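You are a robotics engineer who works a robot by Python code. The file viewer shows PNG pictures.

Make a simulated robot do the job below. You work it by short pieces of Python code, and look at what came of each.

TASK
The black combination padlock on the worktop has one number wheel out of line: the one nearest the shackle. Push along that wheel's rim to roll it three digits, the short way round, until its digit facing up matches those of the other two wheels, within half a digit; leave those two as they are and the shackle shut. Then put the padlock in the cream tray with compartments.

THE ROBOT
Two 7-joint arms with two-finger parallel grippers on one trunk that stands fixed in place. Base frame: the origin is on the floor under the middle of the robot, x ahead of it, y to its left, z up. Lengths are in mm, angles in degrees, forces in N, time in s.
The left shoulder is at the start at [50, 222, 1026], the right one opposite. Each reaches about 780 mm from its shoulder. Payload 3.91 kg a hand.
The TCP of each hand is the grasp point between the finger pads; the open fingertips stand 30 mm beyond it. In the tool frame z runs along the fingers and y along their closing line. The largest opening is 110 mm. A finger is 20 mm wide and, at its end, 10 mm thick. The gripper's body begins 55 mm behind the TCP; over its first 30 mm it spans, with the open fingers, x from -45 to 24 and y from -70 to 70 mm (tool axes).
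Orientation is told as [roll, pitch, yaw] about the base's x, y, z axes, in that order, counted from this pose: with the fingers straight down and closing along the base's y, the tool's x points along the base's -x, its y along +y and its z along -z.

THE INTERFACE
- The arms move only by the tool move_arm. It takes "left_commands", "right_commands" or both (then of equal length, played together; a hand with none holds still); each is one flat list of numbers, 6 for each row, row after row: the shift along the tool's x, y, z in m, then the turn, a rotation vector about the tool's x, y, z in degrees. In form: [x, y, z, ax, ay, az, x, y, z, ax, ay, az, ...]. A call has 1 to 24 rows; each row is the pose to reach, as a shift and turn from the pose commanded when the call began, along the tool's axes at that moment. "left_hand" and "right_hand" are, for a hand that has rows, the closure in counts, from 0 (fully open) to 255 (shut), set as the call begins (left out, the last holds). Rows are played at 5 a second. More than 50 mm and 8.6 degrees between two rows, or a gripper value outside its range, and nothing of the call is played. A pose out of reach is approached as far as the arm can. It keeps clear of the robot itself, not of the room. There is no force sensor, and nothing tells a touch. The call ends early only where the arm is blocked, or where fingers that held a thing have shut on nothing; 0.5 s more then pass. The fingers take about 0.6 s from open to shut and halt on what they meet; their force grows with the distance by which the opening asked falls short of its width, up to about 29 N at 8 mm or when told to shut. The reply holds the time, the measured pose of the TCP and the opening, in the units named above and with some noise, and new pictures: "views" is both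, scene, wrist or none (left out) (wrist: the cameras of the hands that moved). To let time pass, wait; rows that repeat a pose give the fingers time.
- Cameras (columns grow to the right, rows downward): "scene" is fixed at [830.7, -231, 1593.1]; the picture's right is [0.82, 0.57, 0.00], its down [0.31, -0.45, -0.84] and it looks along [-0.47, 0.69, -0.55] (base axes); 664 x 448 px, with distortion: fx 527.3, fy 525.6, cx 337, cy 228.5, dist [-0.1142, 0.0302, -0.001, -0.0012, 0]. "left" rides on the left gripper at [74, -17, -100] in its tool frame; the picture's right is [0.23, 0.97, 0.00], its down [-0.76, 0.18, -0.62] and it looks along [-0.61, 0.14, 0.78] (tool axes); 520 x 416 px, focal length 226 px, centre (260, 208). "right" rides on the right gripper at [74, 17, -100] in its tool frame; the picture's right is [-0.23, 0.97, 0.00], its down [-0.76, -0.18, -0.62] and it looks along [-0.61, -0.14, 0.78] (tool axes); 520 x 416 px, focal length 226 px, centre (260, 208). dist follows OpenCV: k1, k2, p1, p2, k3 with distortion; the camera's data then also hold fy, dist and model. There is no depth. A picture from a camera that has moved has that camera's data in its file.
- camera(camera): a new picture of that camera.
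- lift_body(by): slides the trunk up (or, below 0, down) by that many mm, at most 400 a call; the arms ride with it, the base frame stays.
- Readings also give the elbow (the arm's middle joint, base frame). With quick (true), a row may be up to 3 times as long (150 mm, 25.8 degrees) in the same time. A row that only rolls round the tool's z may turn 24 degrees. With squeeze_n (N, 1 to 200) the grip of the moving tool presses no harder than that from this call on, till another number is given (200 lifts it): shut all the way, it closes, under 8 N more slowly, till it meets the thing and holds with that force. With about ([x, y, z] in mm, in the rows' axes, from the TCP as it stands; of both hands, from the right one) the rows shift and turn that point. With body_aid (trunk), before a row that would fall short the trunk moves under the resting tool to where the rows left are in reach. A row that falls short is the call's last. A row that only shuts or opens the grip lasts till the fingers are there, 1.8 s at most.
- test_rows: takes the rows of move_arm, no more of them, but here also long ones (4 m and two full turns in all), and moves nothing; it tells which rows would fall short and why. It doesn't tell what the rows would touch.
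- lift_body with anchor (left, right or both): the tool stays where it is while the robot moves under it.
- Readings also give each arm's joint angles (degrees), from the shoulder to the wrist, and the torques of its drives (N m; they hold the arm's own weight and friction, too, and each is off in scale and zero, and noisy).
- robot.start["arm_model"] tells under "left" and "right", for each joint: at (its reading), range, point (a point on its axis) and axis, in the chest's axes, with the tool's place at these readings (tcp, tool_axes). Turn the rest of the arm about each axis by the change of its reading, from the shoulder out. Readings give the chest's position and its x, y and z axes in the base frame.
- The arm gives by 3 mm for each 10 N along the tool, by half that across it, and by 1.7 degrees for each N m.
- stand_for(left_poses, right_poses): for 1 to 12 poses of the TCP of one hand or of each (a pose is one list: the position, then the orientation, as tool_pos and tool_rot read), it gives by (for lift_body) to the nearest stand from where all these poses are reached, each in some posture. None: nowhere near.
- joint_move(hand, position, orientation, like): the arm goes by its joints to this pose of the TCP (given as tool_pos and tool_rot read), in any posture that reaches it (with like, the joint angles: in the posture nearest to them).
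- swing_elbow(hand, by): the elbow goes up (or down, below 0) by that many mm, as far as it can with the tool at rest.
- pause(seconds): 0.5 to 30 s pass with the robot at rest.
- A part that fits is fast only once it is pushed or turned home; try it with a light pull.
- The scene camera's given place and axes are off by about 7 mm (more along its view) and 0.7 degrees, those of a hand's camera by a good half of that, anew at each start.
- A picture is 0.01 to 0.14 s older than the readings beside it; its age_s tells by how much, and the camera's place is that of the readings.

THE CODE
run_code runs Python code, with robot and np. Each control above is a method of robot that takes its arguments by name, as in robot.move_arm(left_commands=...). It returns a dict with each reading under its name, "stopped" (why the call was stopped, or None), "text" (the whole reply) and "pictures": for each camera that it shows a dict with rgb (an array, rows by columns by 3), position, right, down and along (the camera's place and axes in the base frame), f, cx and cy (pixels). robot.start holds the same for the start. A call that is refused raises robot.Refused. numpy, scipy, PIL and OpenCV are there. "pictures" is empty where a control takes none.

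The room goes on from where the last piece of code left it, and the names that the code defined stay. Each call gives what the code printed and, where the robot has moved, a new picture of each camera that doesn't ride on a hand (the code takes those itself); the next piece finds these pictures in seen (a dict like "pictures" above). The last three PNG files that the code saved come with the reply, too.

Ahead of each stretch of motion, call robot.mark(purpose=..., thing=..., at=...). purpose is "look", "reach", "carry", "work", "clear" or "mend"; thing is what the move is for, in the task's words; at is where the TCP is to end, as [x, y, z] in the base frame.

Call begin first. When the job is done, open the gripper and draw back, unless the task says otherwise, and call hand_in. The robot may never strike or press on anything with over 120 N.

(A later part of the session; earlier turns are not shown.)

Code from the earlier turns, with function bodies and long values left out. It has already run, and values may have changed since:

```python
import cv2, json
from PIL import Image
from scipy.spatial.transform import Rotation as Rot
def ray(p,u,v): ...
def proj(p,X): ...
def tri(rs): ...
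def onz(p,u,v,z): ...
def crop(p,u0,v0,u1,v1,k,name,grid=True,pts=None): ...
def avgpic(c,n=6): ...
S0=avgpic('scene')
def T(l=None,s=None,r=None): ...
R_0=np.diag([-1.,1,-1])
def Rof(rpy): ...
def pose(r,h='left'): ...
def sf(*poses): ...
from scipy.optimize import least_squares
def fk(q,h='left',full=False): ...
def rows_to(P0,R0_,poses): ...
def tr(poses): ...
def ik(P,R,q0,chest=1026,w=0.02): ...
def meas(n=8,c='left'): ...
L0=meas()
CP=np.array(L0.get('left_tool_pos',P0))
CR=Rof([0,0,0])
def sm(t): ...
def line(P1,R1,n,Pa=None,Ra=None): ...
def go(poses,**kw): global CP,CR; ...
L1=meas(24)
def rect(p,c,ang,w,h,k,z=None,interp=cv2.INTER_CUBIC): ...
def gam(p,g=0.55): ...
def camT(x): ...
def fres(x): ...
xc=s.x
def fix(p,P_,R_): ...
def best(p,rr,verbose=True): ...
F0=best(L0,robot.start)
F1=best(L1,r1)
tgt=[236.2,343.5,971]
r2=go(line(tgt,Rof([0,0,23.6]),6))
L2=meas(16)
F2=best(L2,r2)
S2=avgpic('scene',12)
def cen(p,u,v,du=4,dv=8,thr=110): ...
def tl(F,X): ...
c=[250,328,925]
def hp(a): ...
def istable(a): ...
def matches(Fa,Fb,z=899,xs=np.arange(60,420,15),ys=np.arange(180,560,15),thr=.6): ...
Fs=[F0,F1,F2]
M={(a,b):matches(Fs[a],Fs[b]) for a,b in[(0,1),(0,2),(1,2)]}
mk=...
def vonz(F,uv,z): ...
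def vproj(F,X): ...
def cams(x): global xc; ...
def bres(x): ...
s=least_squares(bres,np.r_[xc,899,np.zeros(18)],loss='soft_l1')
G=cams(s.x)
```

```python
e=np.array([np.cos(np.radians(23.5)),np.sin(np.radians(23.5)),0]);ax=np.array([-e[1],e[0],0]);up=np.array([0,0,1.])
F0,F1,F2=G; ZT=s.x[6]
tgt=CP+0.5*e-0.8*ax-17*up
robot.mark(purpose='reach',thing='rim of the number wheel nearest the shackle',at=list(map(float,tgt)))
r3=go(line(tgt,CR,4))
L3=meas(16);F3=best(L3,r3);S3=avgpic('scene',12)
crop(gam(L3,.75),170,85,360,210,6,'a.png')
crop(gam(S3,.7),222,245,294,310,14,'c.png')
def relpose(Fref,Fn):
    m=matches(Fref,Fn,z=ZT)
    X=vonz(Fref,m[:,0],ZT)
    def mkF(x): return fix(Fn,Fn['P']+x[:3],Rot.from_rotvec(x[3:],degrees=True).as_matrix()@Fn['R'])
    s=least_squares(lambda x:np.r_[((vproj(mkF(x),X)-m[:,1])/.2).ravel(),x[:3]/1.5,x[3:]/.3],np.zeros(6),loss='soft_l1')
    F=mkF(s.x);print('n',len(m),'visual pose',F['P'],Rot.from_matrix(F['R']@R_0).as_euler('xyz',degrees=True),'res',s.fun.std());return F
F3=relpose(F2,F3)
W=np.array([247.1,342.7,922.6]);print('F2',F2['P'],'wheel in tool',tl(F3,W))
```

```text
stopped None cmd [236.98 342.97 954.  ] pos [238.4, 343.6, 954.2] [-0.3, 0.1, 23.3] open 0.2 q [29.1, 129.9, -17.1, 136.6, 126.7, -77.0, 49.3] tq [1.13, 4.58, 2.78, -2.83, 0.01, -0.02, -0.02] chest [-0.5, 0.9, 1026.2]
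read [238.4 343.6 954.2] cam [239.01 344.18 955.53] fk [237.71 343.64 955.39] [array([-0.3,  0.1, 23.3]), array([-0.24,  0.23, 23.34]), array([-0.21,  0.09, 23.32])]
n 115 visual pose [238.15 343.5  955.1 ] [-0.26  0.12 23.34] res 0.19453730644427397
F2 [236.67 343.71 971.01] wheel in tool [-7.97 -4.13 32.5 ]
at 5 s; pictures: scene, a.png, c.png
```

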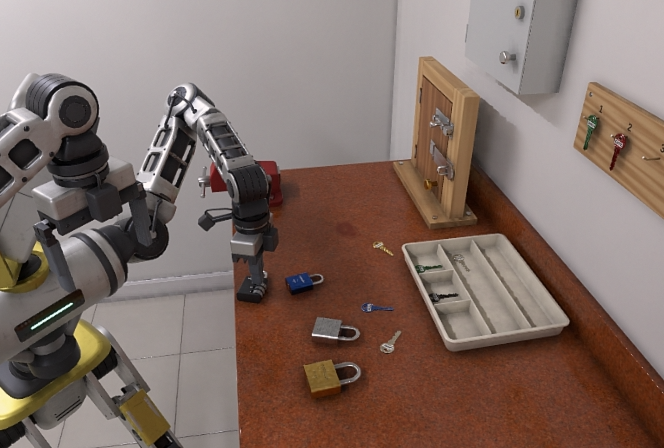

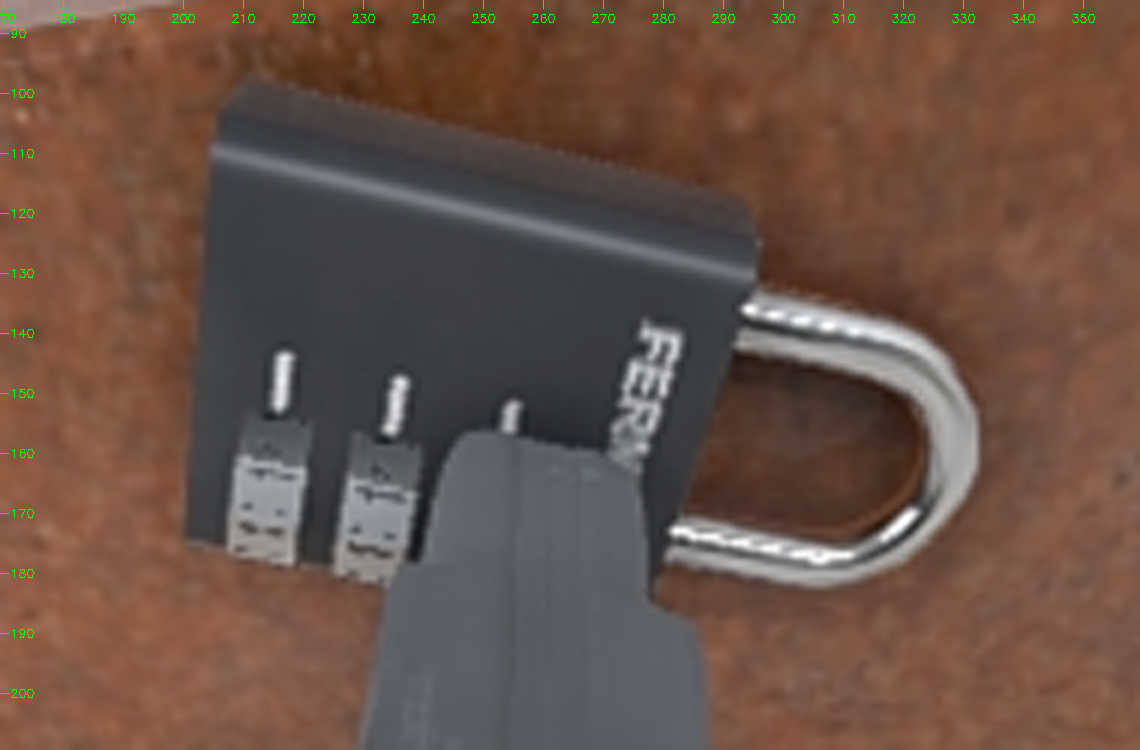

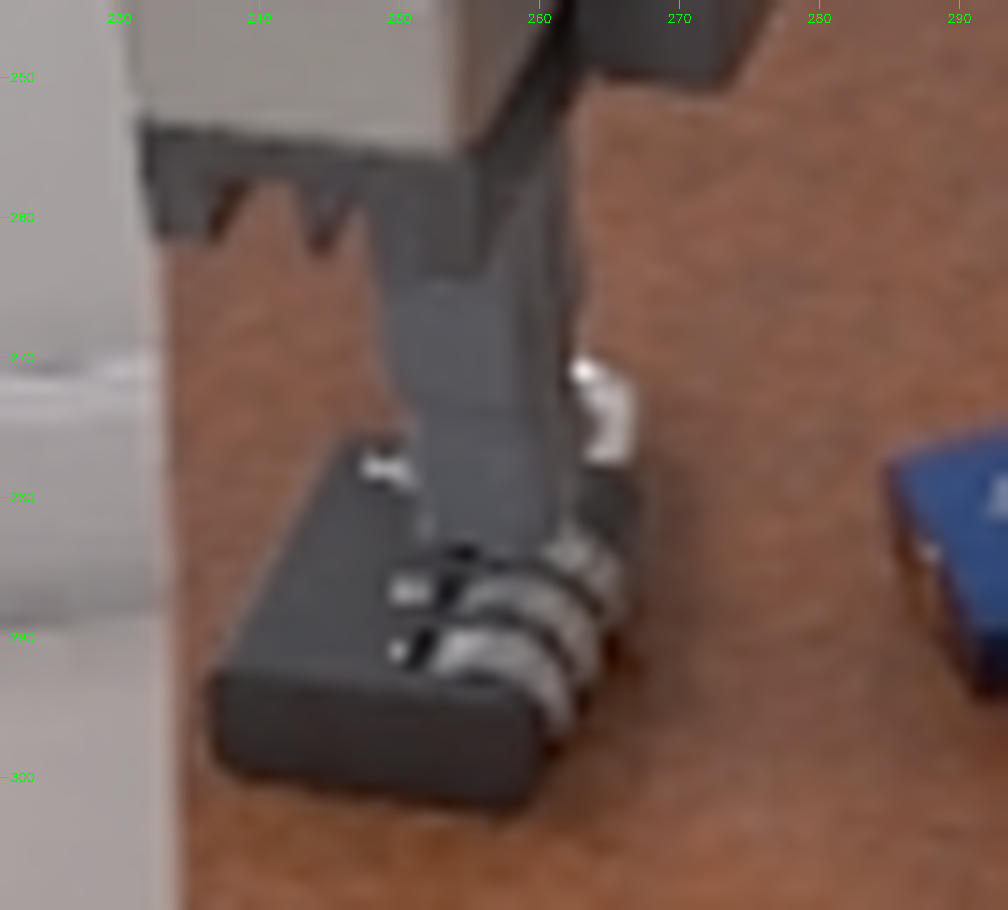

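```python
tgt=CP-0.8*e-4.2*up
robot.mark(purpose='work',thing='rim of the number wheel nearest the shackle',at=list(map(float,tgt)))
r4=go(line(tgt,CR,3))
def check(r,name=''):
    L=meas(16);F=best(L,r);S=avgpic('scene',12);F=relpose(F2,F);print('wheel in tool',tl(F,W))
    for X in ([241.83,314.27,920.8],[237.19,325.26,920.19]):
        uv=proj(F,X);c=cen(L,*uv,dv=8);d=onz(F,*c,X[2])-X;print('lock shift e,ax',round(d@e,2),round(d@ax,2))
    u,v=proj(F,W).astype(int)
    crop(gam(L,.75),u-80,max(v-90,0),u+110,max(v-90,0)+125,6,'a.png')
    crop(gam(S,.7),222,245,294,310,14,'c.png')
    return F,S
def force(ra,rb):
    P_,R_,pts,axs=fk(rb['left_joint angles'],full=True);tip=P_+R_[:,2]*30
    J=np.array([np.cross(axs[i],tip-pts[i])/1000 for i in range(7)])
    return -np.linalg.lstsq(J,np.array(rb['left_joint torques'])-ra['left_joint torques'],rcond=None)[0]
F4,S4=check(r4);print('force',force(r3,r4))
```

```text
stopped None cmd [236.24 342.65 949.8 ] pos [238.2, 343.5, 953.9] [-0.2, -0.4, 23.4] open 0.2 q [29.4, 129.9, -17.4, 136.9, 126.3, -76.6, 49.5] tq [-0.51, 3.9, 0.78, -0.25, 0.22, 0.18, 0.08] chest [-0.9, 0.5, 1026.4]
read [238.2 343.5 953.9] cam [237.71 342.1  955.17] fk [237.96 343.7  954.52] [array([-0.2, -0.4, 23.4]), array([-0.23, -0.26, 23.3 ]), array([-0.28, -0.33, 23.36])]
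n 115 visual pose [237.87 343.44 954.81] [-0.23 -0.39 23.36] res 0.15986080876617992
wheel in tool [-7.96 -4.21 32.29]
lock shift e,ax -0.34 -0.01
lock shift e,ax -0.07 -0.05
force [1.81 1.07 9.12]
at 6 s; pictures: scene, a.png, c.png
```

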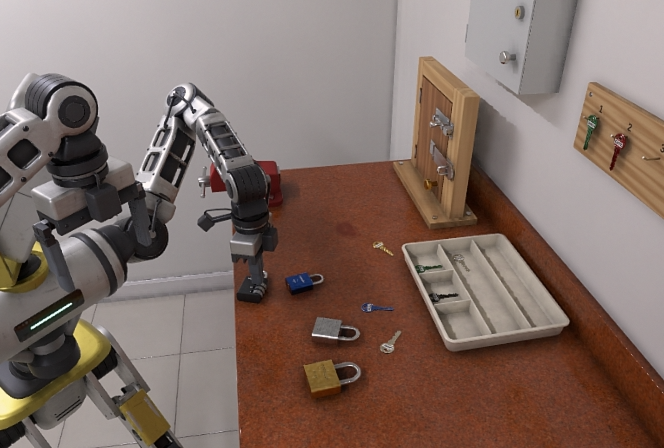

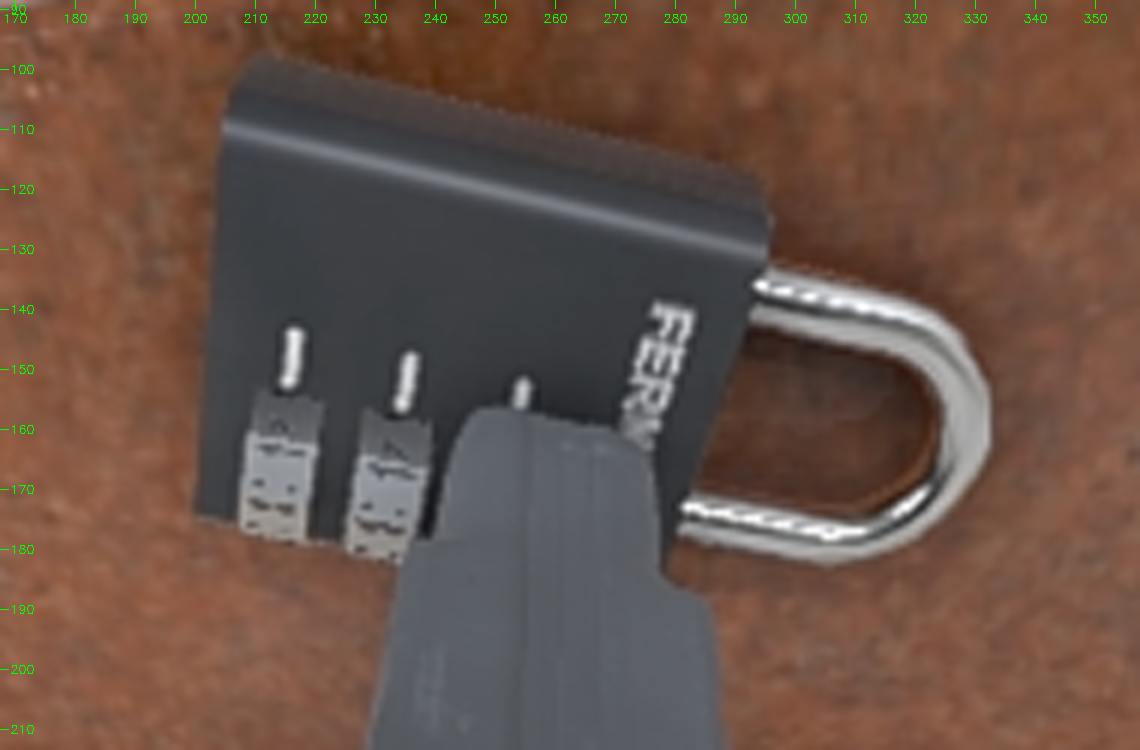

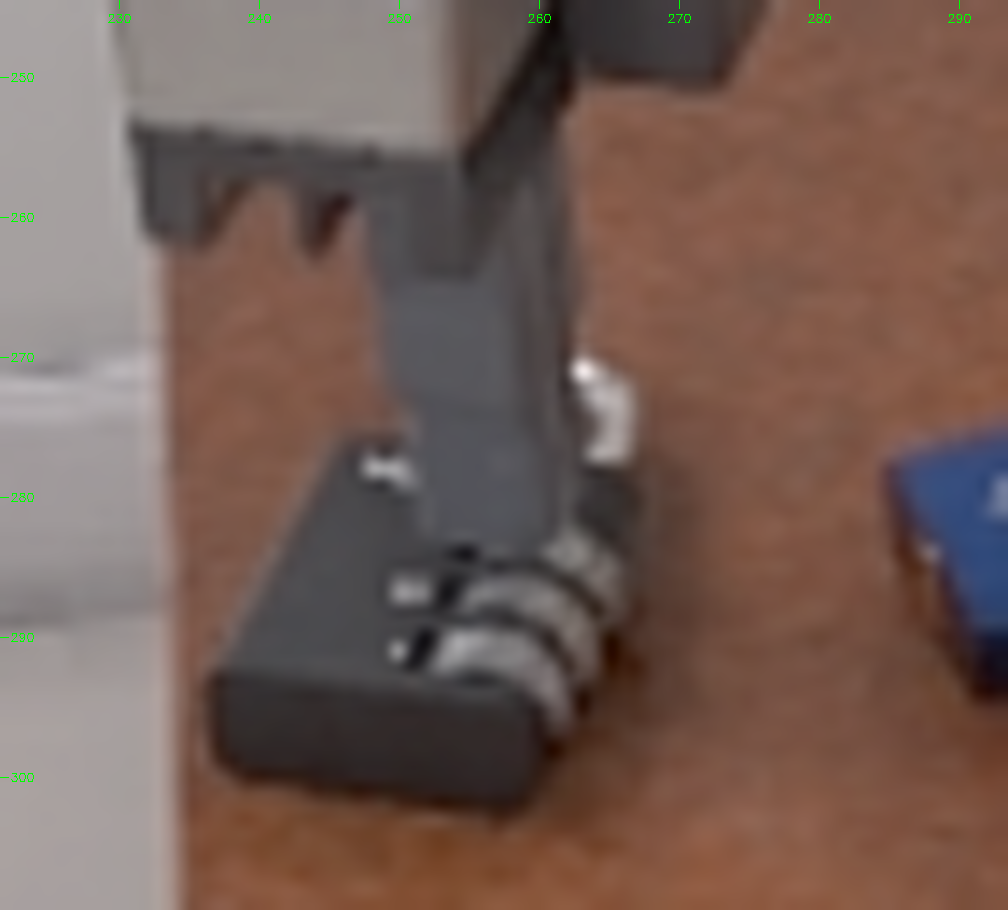

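```python
tgt=CP+8.0*e+1.0*up
robot.mark(purpose='work',thing='rim of the number wheel nearest the shackle',at=list(map(float,tgt)))
r5=go(line(tgt,CR,5))
F5,S5=check(r5);print('force',force(r3,r5))
```

```text
stopped None cmd [243.58 345.84 950.8 ] pos [246.6, 346.7, 954.7] [-0.3, -0.2, 23.5] open 0.2 q [27.0, 130.0, -16.7, 135.3, 126.2, -75.8, 48.7] tq [-0.03, 3.97, 1.62, -1.36, 0.08, -0.1, -0.03] chest [0.5, 0.0, 1027.0]
read [246.6 346.7 954.7] cam [246.67 346.26 954.31] fk [245.49 347.21 953.73] [array([-0.3, -0.2, 23.5]), array([-0.27, -0.07, 23.27]), array([-0.32, -0.19, 23.44])]
n 123 visual pose [245.33 346.72 954.81] [-0.27 -0.15 23.35] res 0.1628165459060213
wheel in tool [ 0.06 -4.24 32.23]
lock shift e,ax -0.11 0.04
lock shift e,ax -0.07 0.02
force [1.04 0.52 5.72]
at 8 s; pictures: scene, a.png, c.png
```

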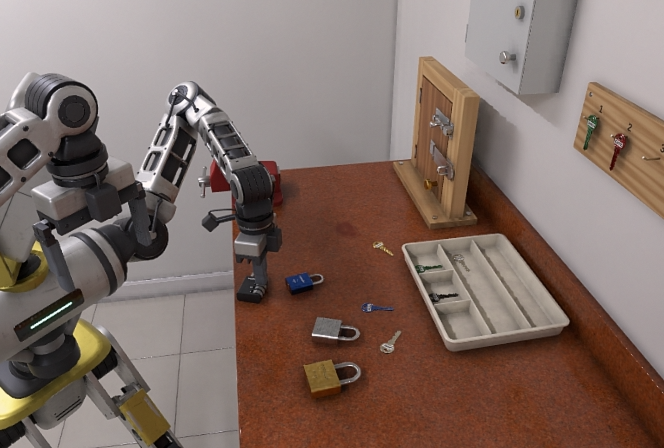

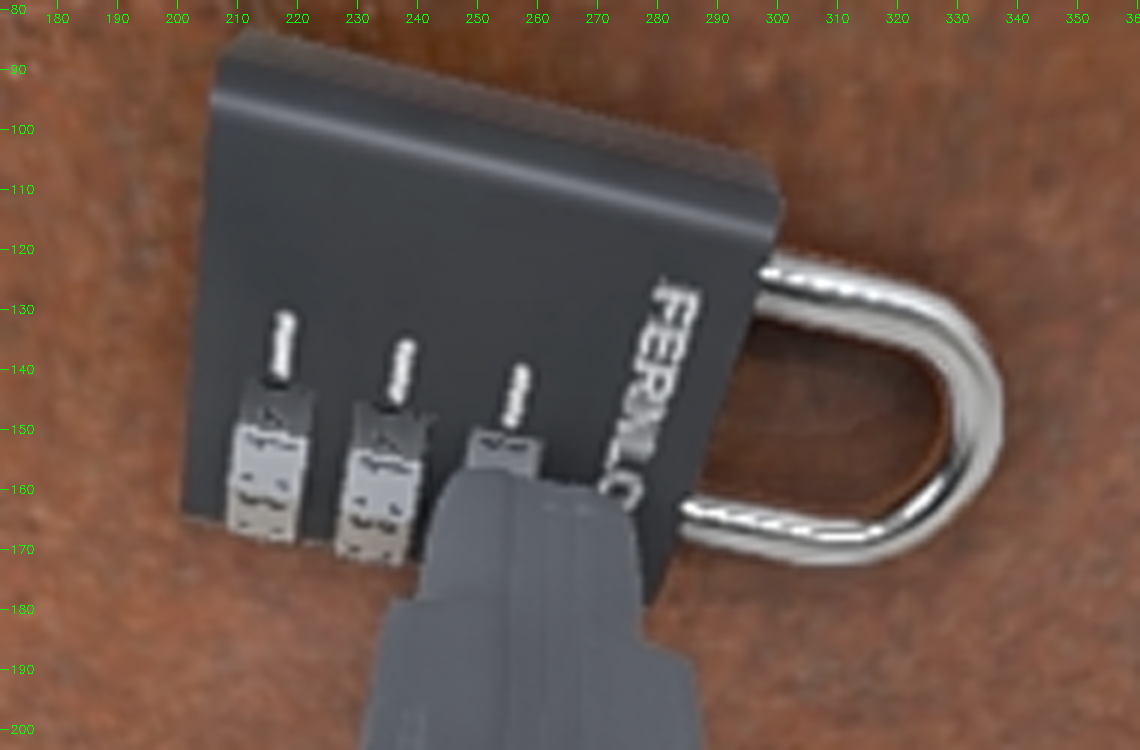

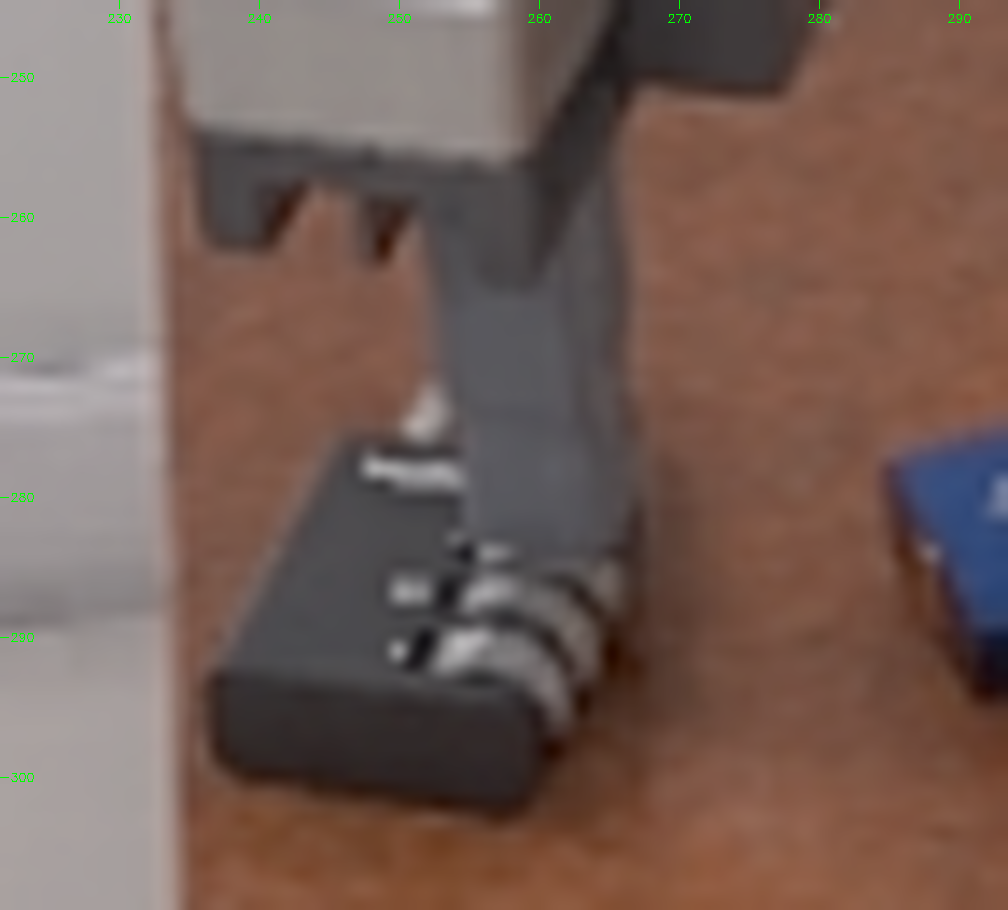

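```python
c=[250,330,923]
def rg(F,c=c,k=14):
    q=dict(F);q['rgb']=gam(F,.7);return rect(q,c,23.6,40,44,k)
Image.fromarray(np.hstack([rg(F1),rg(F5)])).save('b.png')
crop(gam(F5,.75),200,125,280,180,14,'a.png')
```

```text
at 8 s; pictures: b.png, a.png
```

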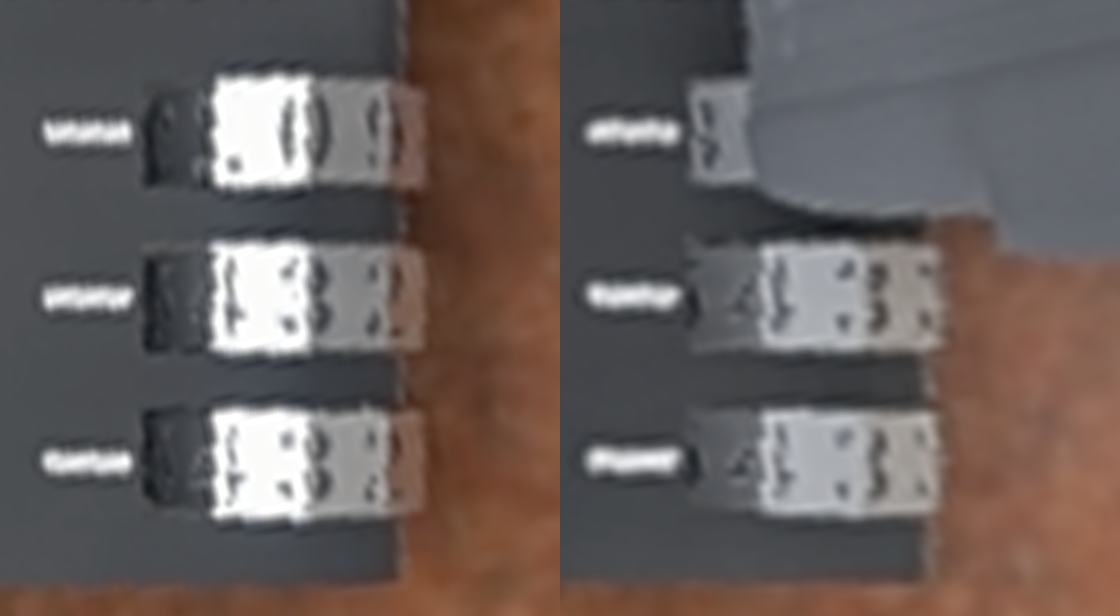

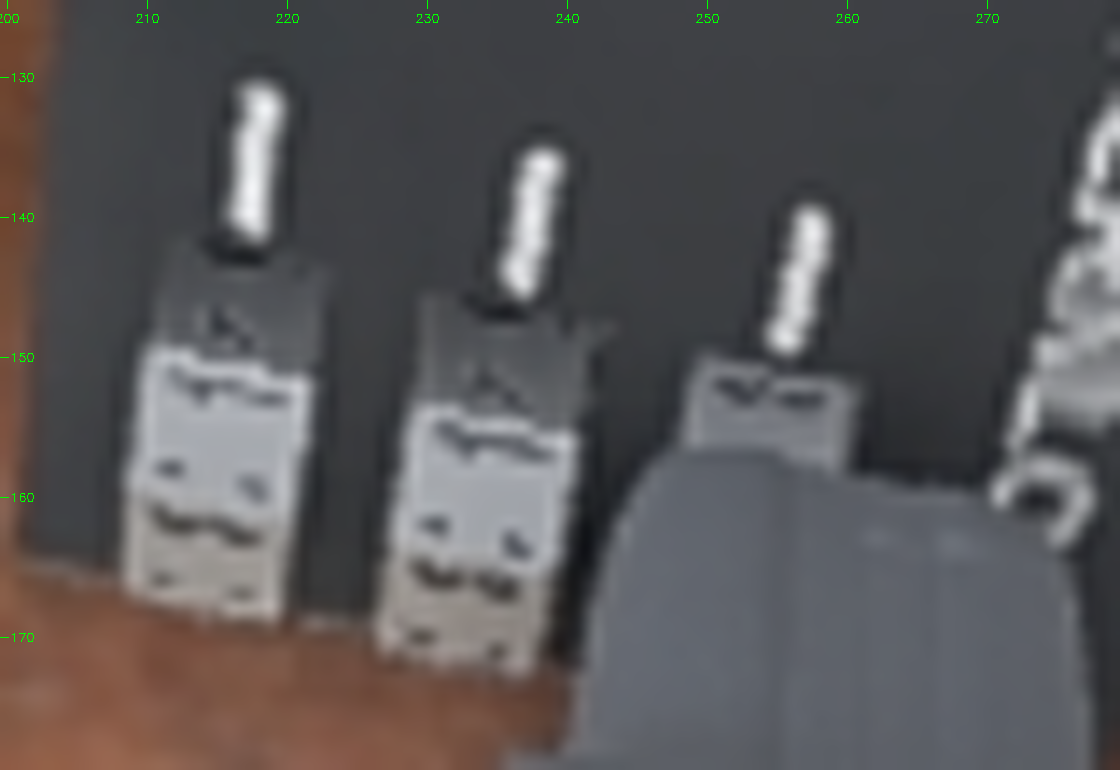

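```python
tgt=CP+12.8*e
robot.mark(purpose='work',thing='rim of the number wheel nearest the shackle',at=list(map(float,tgt)))
r6=go(line(tgt,CR,6))
F6,S6=check(r6);print('force',force(r3,r6))
Image.fromarray(np.hstack([rg(F5),rg(F6)])).save('b.png')
```

```text
stopped None cmd [255.32 350.94 950.8 ] pos [255.8, 351.8, 952.7] [-0.2, -0.2, 23.6] open 0.2 q [24.1, 129.1, -15.1, 133.1, 125.4, -75.9, 48.7] tq [0.48, 4.34, 1.82, -1.53, 0.12, -0.09, -0.02] chest [0.7, 0.2, 1026.9]
read [255.8 351.8 952.7] cam [258.06 350.71 955.06] fk [256.1  351.9  953.55] [array([-0.2, -0.2, 23.6]), array([-0.15, -0.  , 23.55]), array([-0.09, -0.2 , 23.68])]
n 123 visual pose [256.52 351.49 954.29] [-0.13 -0.16 23.62] res 0.1706073857656854
wheel in tool [12.24 -4.2  31.67]
lock shift e,ax 0.11 -0.02
lock shift e,ax 0.05 0.02
force [1.74 0.5  3.25]
at 9 s; pictures: scene, a.png, c.png, b.png
```

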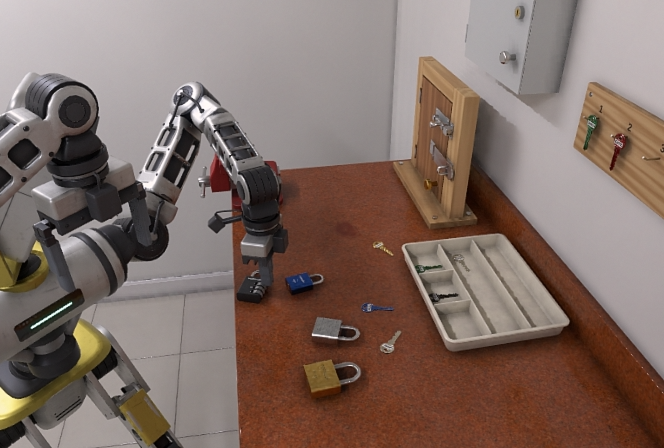

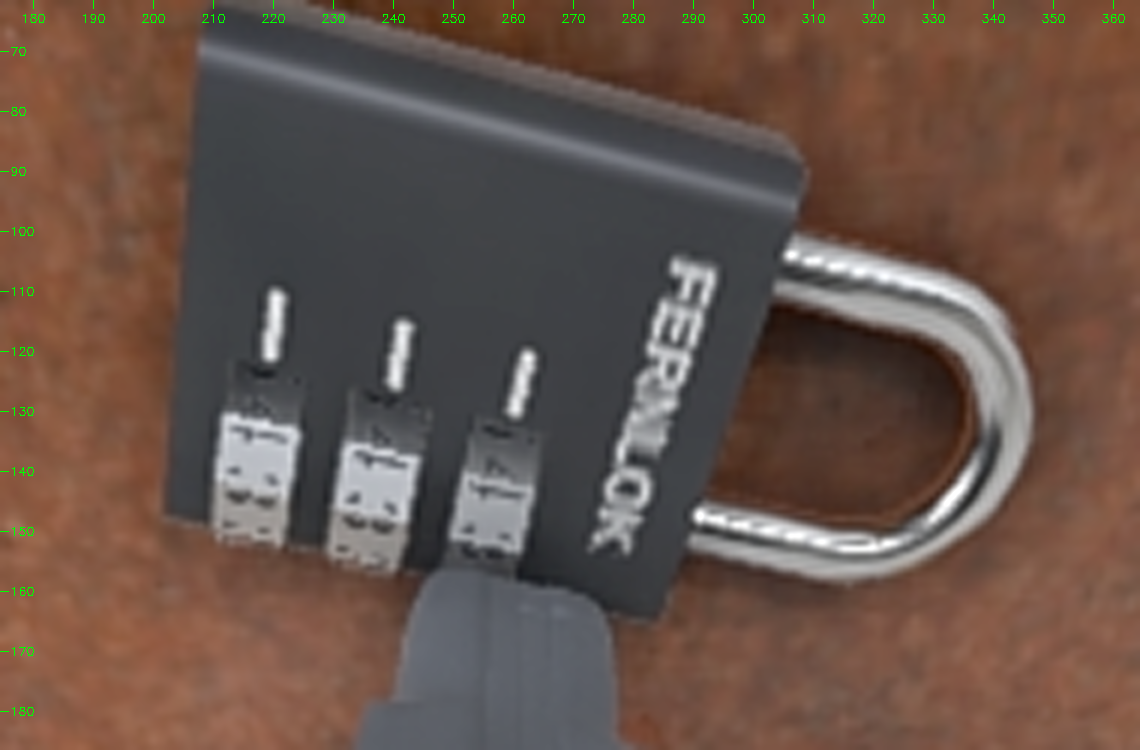

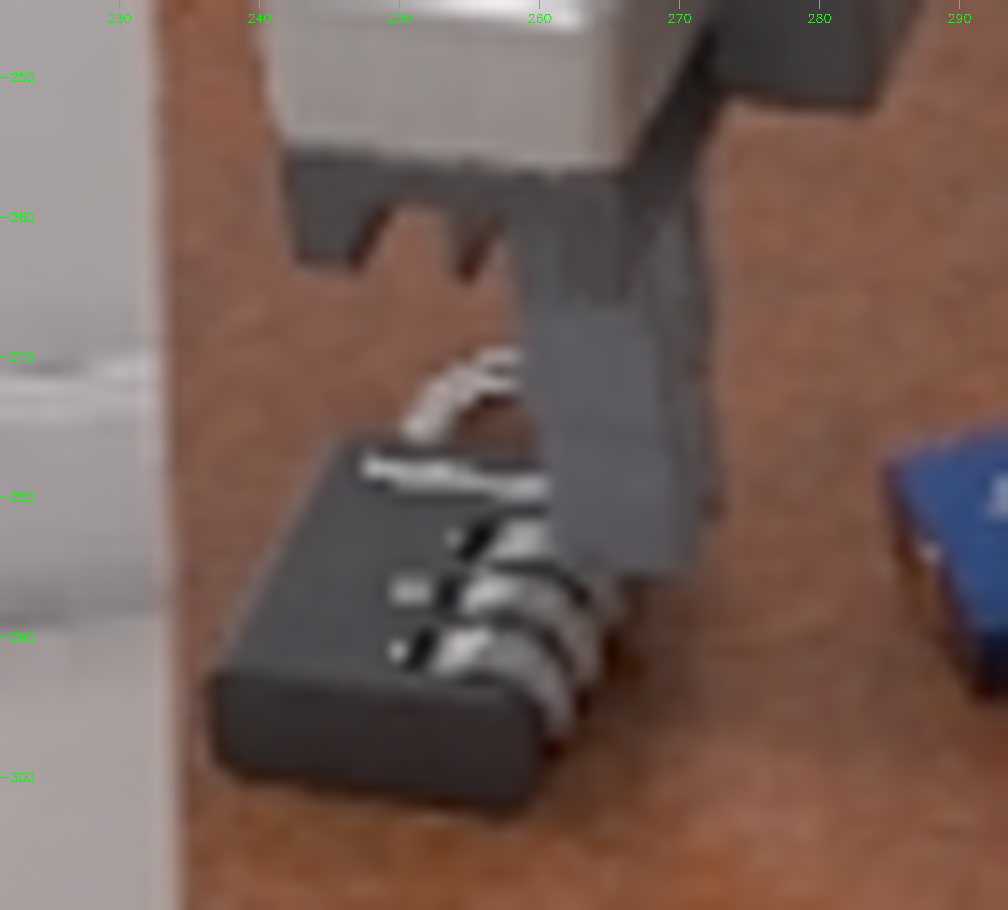

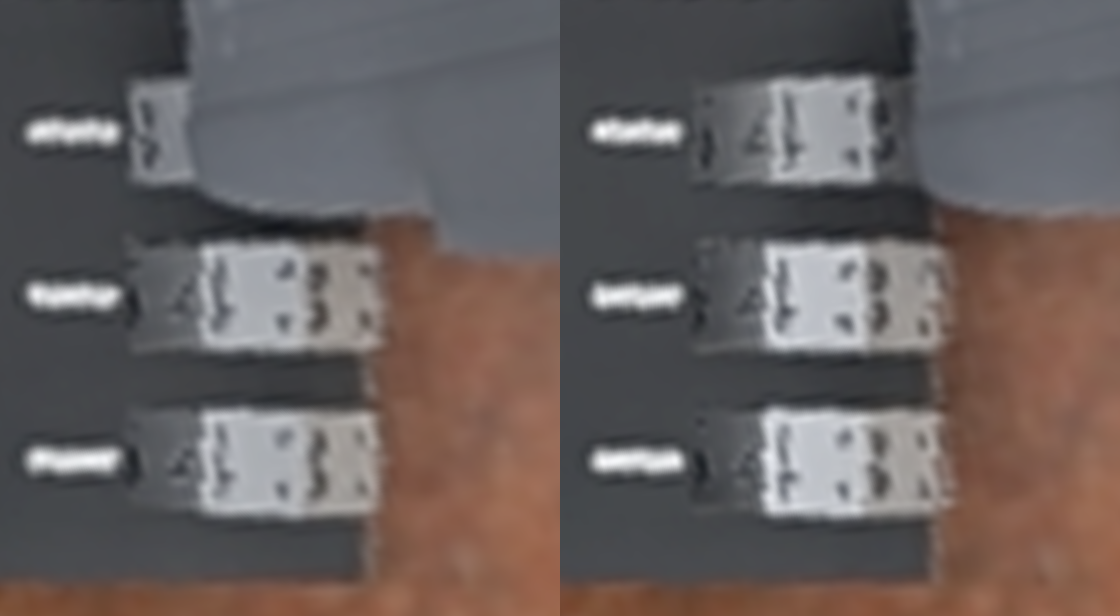

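```python
C0=np.array([228.,342,909.5])
def rgrid(F,c,ang,w,h,k,g=.6):
    q=dict(F);q['rgb']=gam(F,g);a=np.ascontiguousarray(rect(q,c,ang,w,h,k));st=10 if w<200 else 20
    for x in range(-(w//2//st)*st,w//2,st):
        X=int((x+w/2)*k);cv2.line(a,(X,0),(X,8),(0,255,0));cv2.putText(a,str(x),(X-8,20),0,.35,(0,255,0))
        for y in range(-(h//2//st)*st,h//2,st): cv2.circle(a,(X,int((h/2-y)*k)),1,(0,255,0),-1)
    for y in range(-(h//2//st)*st,h//2,st):
        Y=int((h/2-y)*k);cv2.putText(a,str(y),(2,Y+4),0,.35,(0,255,0))
    return a
Image.fromarray(np.hstack([rgrid(F1,C0,23.6,70,110,8),rgrid(F2,C0,23.6,70,110,8)])).save('a.png')
# scene camera correction
pairs=[((275.5,202),(367.5,307.5),900),((238,224),(387,347.5),900),((371.5,185.5),(379,245),900),((279.5,217),(393,309),899),((257.5,225.5),(400.5,330.5),899)]
crop(gam(S0,.8),360,230,420,360,8,'b.png')
crop(gam(L0,.8),220,170,390,270,6,'c.png')
```

```text
at 9 s; pictures: a.png, b.png, c.png
```

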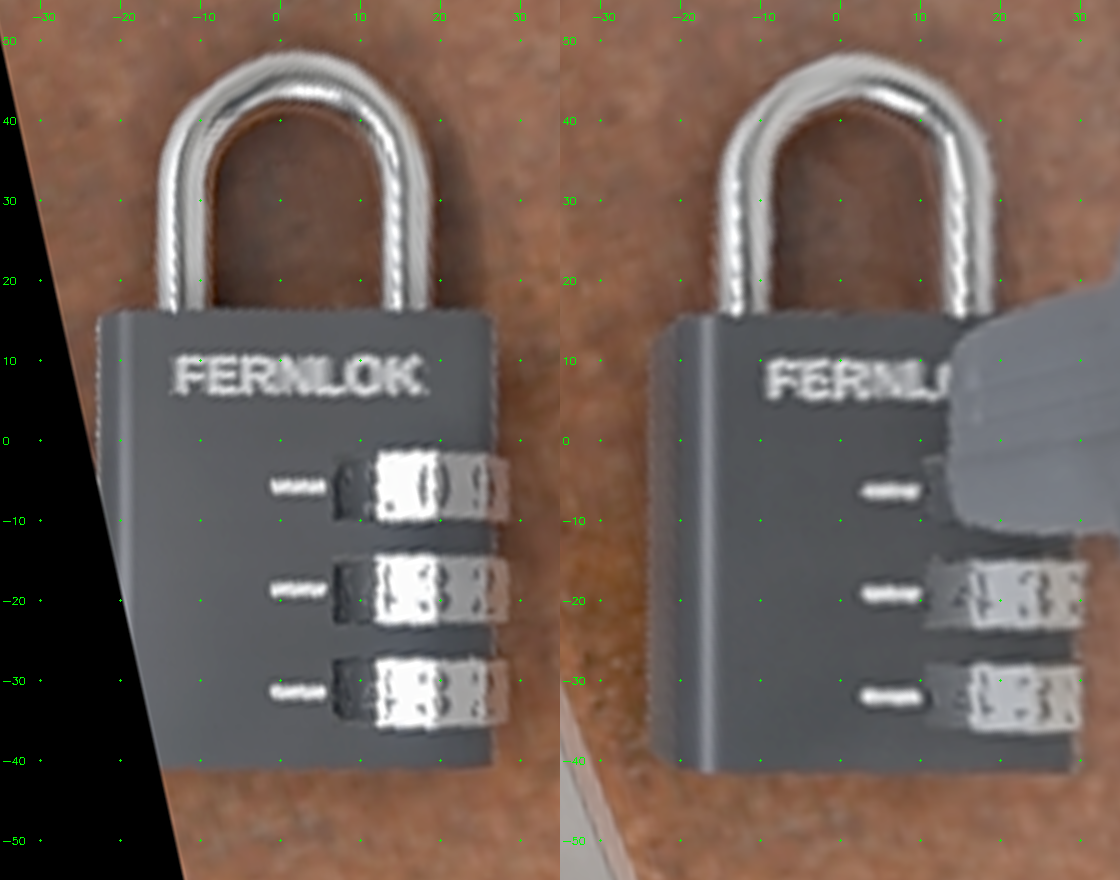

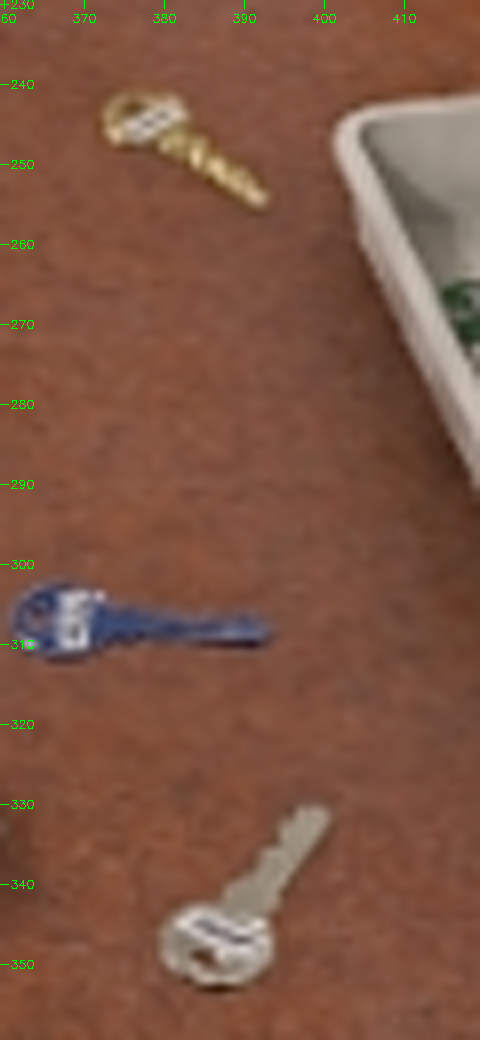

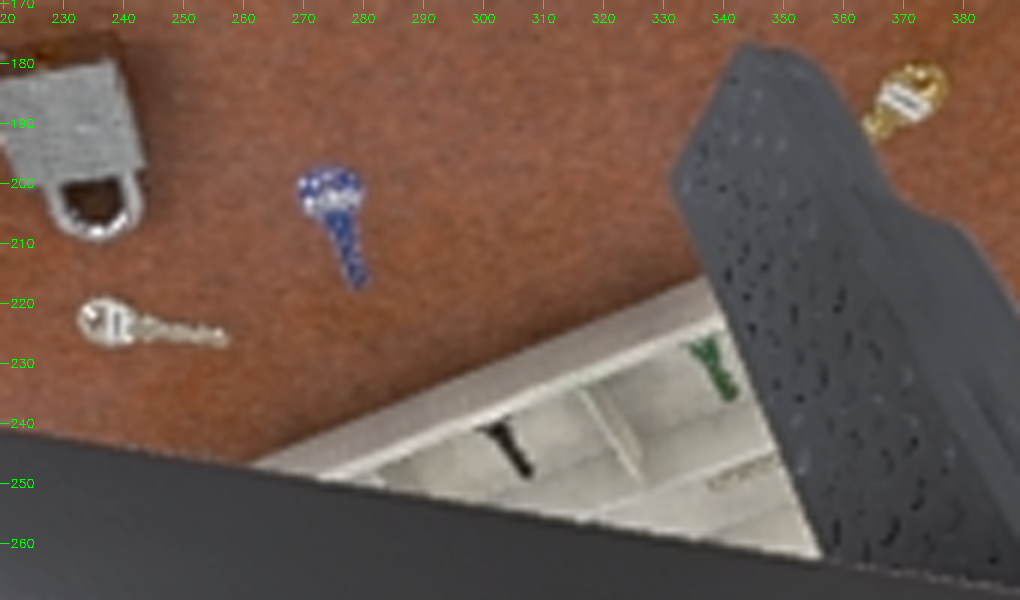

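```python
pairs=[((274.8,202.2),(368.7,306.7),900),((239,223.4),(387.7,345.5),900),((370.3,186.3),(378.8,244.5),900),((279.7,217.7),(393,308.5),899.5),((257.7,226),(399.3,330.3),899.5)]
X3=[onz(F0,*a,z) for a,b,z in pairs];U=[b for a,b,z in pairs]
X3+=[np.array([237.19,325.26,920.5]),onz(F1,310,60,920.5),onz(F0,286,144.3,917),F0['P']+F0['R']@[10,55,30],F0['P']+F0['R']@[-10,55,30],F0['P']+F0['R']@[-10,-55,30]]
U+=[(250.7,286.6),(254.7,278.6),(301.3,278.7),(253.2,150),(261,152.5),(215.5,177)]
def sfix(S,x):
    R=Rot.from_rotvec(x[3:],degrees=True).as_matrix();q=dict(S)
    q.update(position=S['position']+x[:3],right=R@S['right'],down=R@S['down'],along=R@S['along']);return q
s=least_squares(lambda x:np.r_[np.concatenate([(proj(sfix(S0,x),X)-u)/.6 for X,u in zip(X3,U)]),x[:3]/7,x[3:]/.6],np.zeros(6),loss='soft_l1')
xs_=s.x;SC=sfix(S0,xs_);print(xs_,s.fun)
for n,a,b in [('black key tip',(307.5,249),(457.5,294.3)),('green tip',(341.5,236.3),(442,265.8)),('divider',(316.3,234.5),(418.5,273.5)),('junction',(328,253),(453,269))]:
    print(n,tri([ray(F0,*a),ray(SC,*b)]))
e2=np.array([np.cos(np.radians(44)),np.sin(np.radians(44)),0]);a2=np.array([-e2[1],e2[0],0])
for z in (930,935,940):
    print(z,'rim L',[round(onz(F0,*q,z)@e2,1) for q in [(280,247.3),(338,223.2)]],'rim S',[round(onz(SC,*q,z)@e2,1) for q in [(403.7,250),(444.5,335)]])
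def rectS(p,c,ang,w,h,k):
    ex=np.array([np.cos(np.radians(ang)),np.sin(np.radians(ang)),0]);ey=np.array([-ex[1],ex[0],0])
    X,Y=np.meshgrid((np.arange(w*k)+.5)/k-w/2,h/2-(np.arange(h*k)+.5)/k)
    Wd=np.array(c,float)+X[...,None]*ex+Y[...,None]*ey-p['position']
    cc=np.stack([Wd@p['right'],Wd@p['down'],Wd@p['along']],-1).reshape(-1,3)
    K=np.array([[p['f'],0,p['cx']],[0,p['fy'],p['cy']],[0,0,1]])
    uv=cv2.projectPoints(cc,np.zeros(3),np.zeros(3),K,np.array(p['dist']))[0].reshape(h*k,w*k,2).astype(np.float32)
    a=cv2.remap(p['rgb'],uv[...,0],uv[...,1],cv2.INTER_CUBIC);st=20
    for x in range(-(w//2//st)*st,w//2,st):
        X=int((x+w/2)*k);cv2.putText(a,str(x),(X-8,20),0,.35,(0,255,0))
        for y in range(-(h//2//st)*st,h//2,st): cv2.circle(a,(X,int((h/2-y)*k)),1,(0,160,0),-1)
    for y in range(-(h//2//st)*st,h//2,st): cv2.putText(a,str(y),(2,int((h/2-y)*k)+4),0,.35,(0,255,0))
    return a
Image.fromarray(rectS(SC,[600,590,932],44,300,360,3)).save('a.png')
print('silver key',onz(SC,458,258,902),onz(SC,468.5,271,902))
```

```text
[ 0.18 -2.94  1.   -0.53 -0.17 -0.04] [-1.47  0.06 -0.5   0.91 -0.39  0.37  0.53 -0.27  0.27  0.04  0.73 -0.02
  0.3   0.18  1.03 -0.21 -1.63 -0.28 -0.79 -0.01  1.2  -0.5   0.03 -0.42
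  0.14 -0.89 -0.28 -0.07]
black key tip (array([577.78, 553.23, 902.94]), [0.15392036682670837, 0.15392036682705051])
green tip (array([511.7 , 621.06, 902.6 ]), [0.11969731804239166, 0.1196973180426981])
divider (array([495.52, 539.39, 929.47]), [0.7688220458435635, 0.7688220458435613])
junction (array([548.21, 591.18, 931.58]), [1.8626394209266606, 1.862639420926323])
930 rim L [np.float64(727.8), np.float64(722.7)] rim S [np.float64(722.1), np.float64(725.7)]
935 rim L [np.float64(722.6), np.float64(717.6)] rim S [np.float64(719.9), np.float64(723.5)]
940 rim L [np.float64(717.5), np.float64(712.5)] rim S [np.float64(717.8), np.float64(721.3)]
silver key [528.66 667.11 902.  ] [566.07 637.18 902.  ]
at 9 s; pictures: a.png
```

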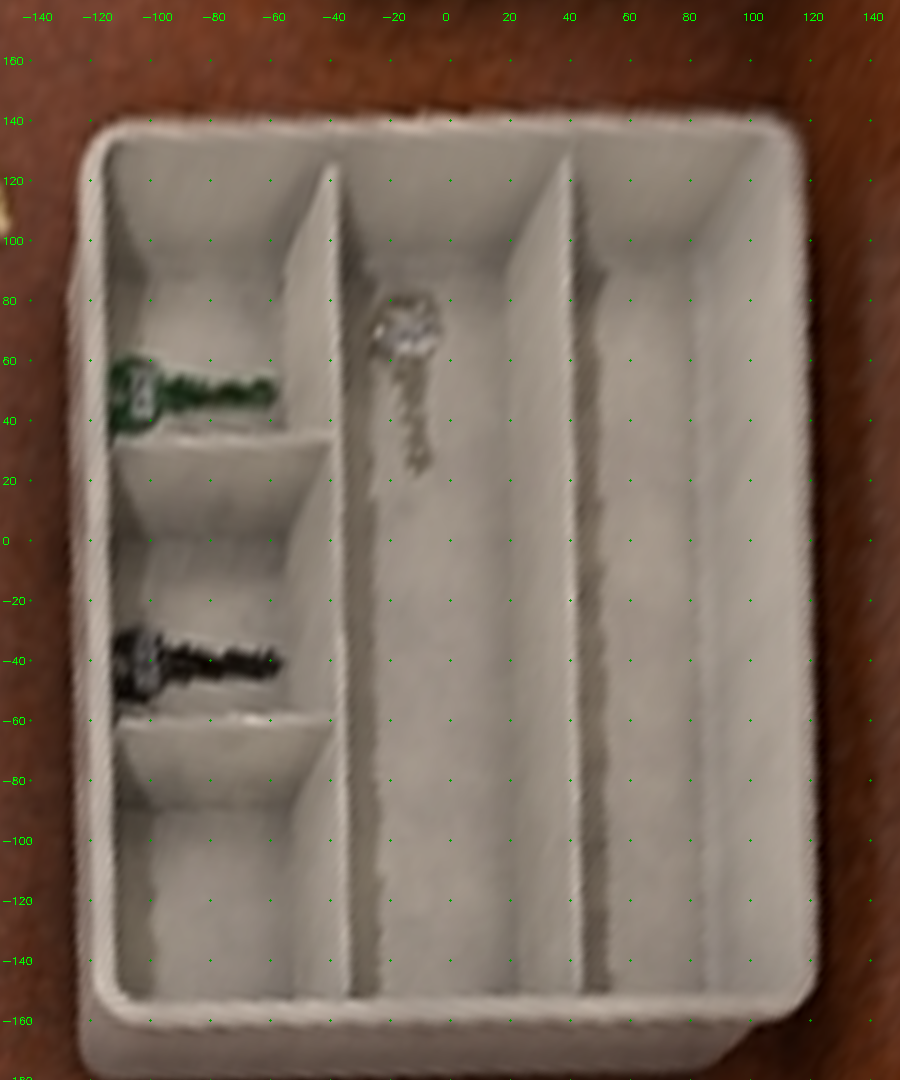

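```python
TILT=34
g=np.array([-3,0,23.]);GP=C0+2*e+4.5*ax;GP[2]=910.5
Rp=Rof([0,TILT,23.6]);Pp=GP-Rp@g
PL=np.array([609.3,585.0,913.5]);Rl=Rof([0,TILT,-135.1]);Pl=PL-Rl@g
def gp(X,yaw,t=TILT):
    R=Rof([0,t,yaw]);return (np.array(X)-R@g,R)
chain=[(CP+14*up,CR),(Pp+35*up,Rp),(Pp,Rp),(Pp+50*up,Rp)]+[gp(GP+(PL-GP)*t+60*up,23.6-158.7*t) for t in (.25,.5,.75,1)]+[(Pl,Rl)]
print(Pp,Pl,robot.test_rows(left_commands=rows_to(CP,CR,chain))['text'])
tgt=CP+14*up
robot.mark(purpose='clear',thing='number wheel nearest the shackle',at=list(map(float,tgt)))
r7=go(line(tgt,CR,3))
F7,S7=check(r7)
Image.fromarray(np.hstack([rg(F6),rg(F7)])).save('b.png')
```

```text
[237.55 351.08 931.25] [601.95 577.68 934.25] every row is in reach
stopped None cmd [255.32 350.94 964.8 ] pos [255.8, 350.9, 964.9] [-0.1, 0.1, 23.7] open 0.2 q [24.6, 129.6, -13.6, 132.0, 127.3, -77.9, 48.1] tq [2.08, 5.46, 3.15, -2.8, 0.05, -0.06, 0.0] chest [0.8, 0.4, 1026.9]
read [255.8 350.9 964.9] cam [257.81 350.77 966.58] fk [255.38 351.31 964.7 ] [array([-0.1,  0.1, 23.7]), array([-0.18, -0.02, 23.54]), array([-0.07,  0.07, 23.71])]
n 140 visual pose [256.12 351.25 965.96] [-0.12 -0.03 23.63] res 0.17545231389921181
wheel in tool [11.71 -4.13 43.36]
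lock shift e,ax -0.0 -0.01
lock shift e,ax 0.01 -0.02
at 10 s; pictures: scene, a.png, c.png, b.png
```

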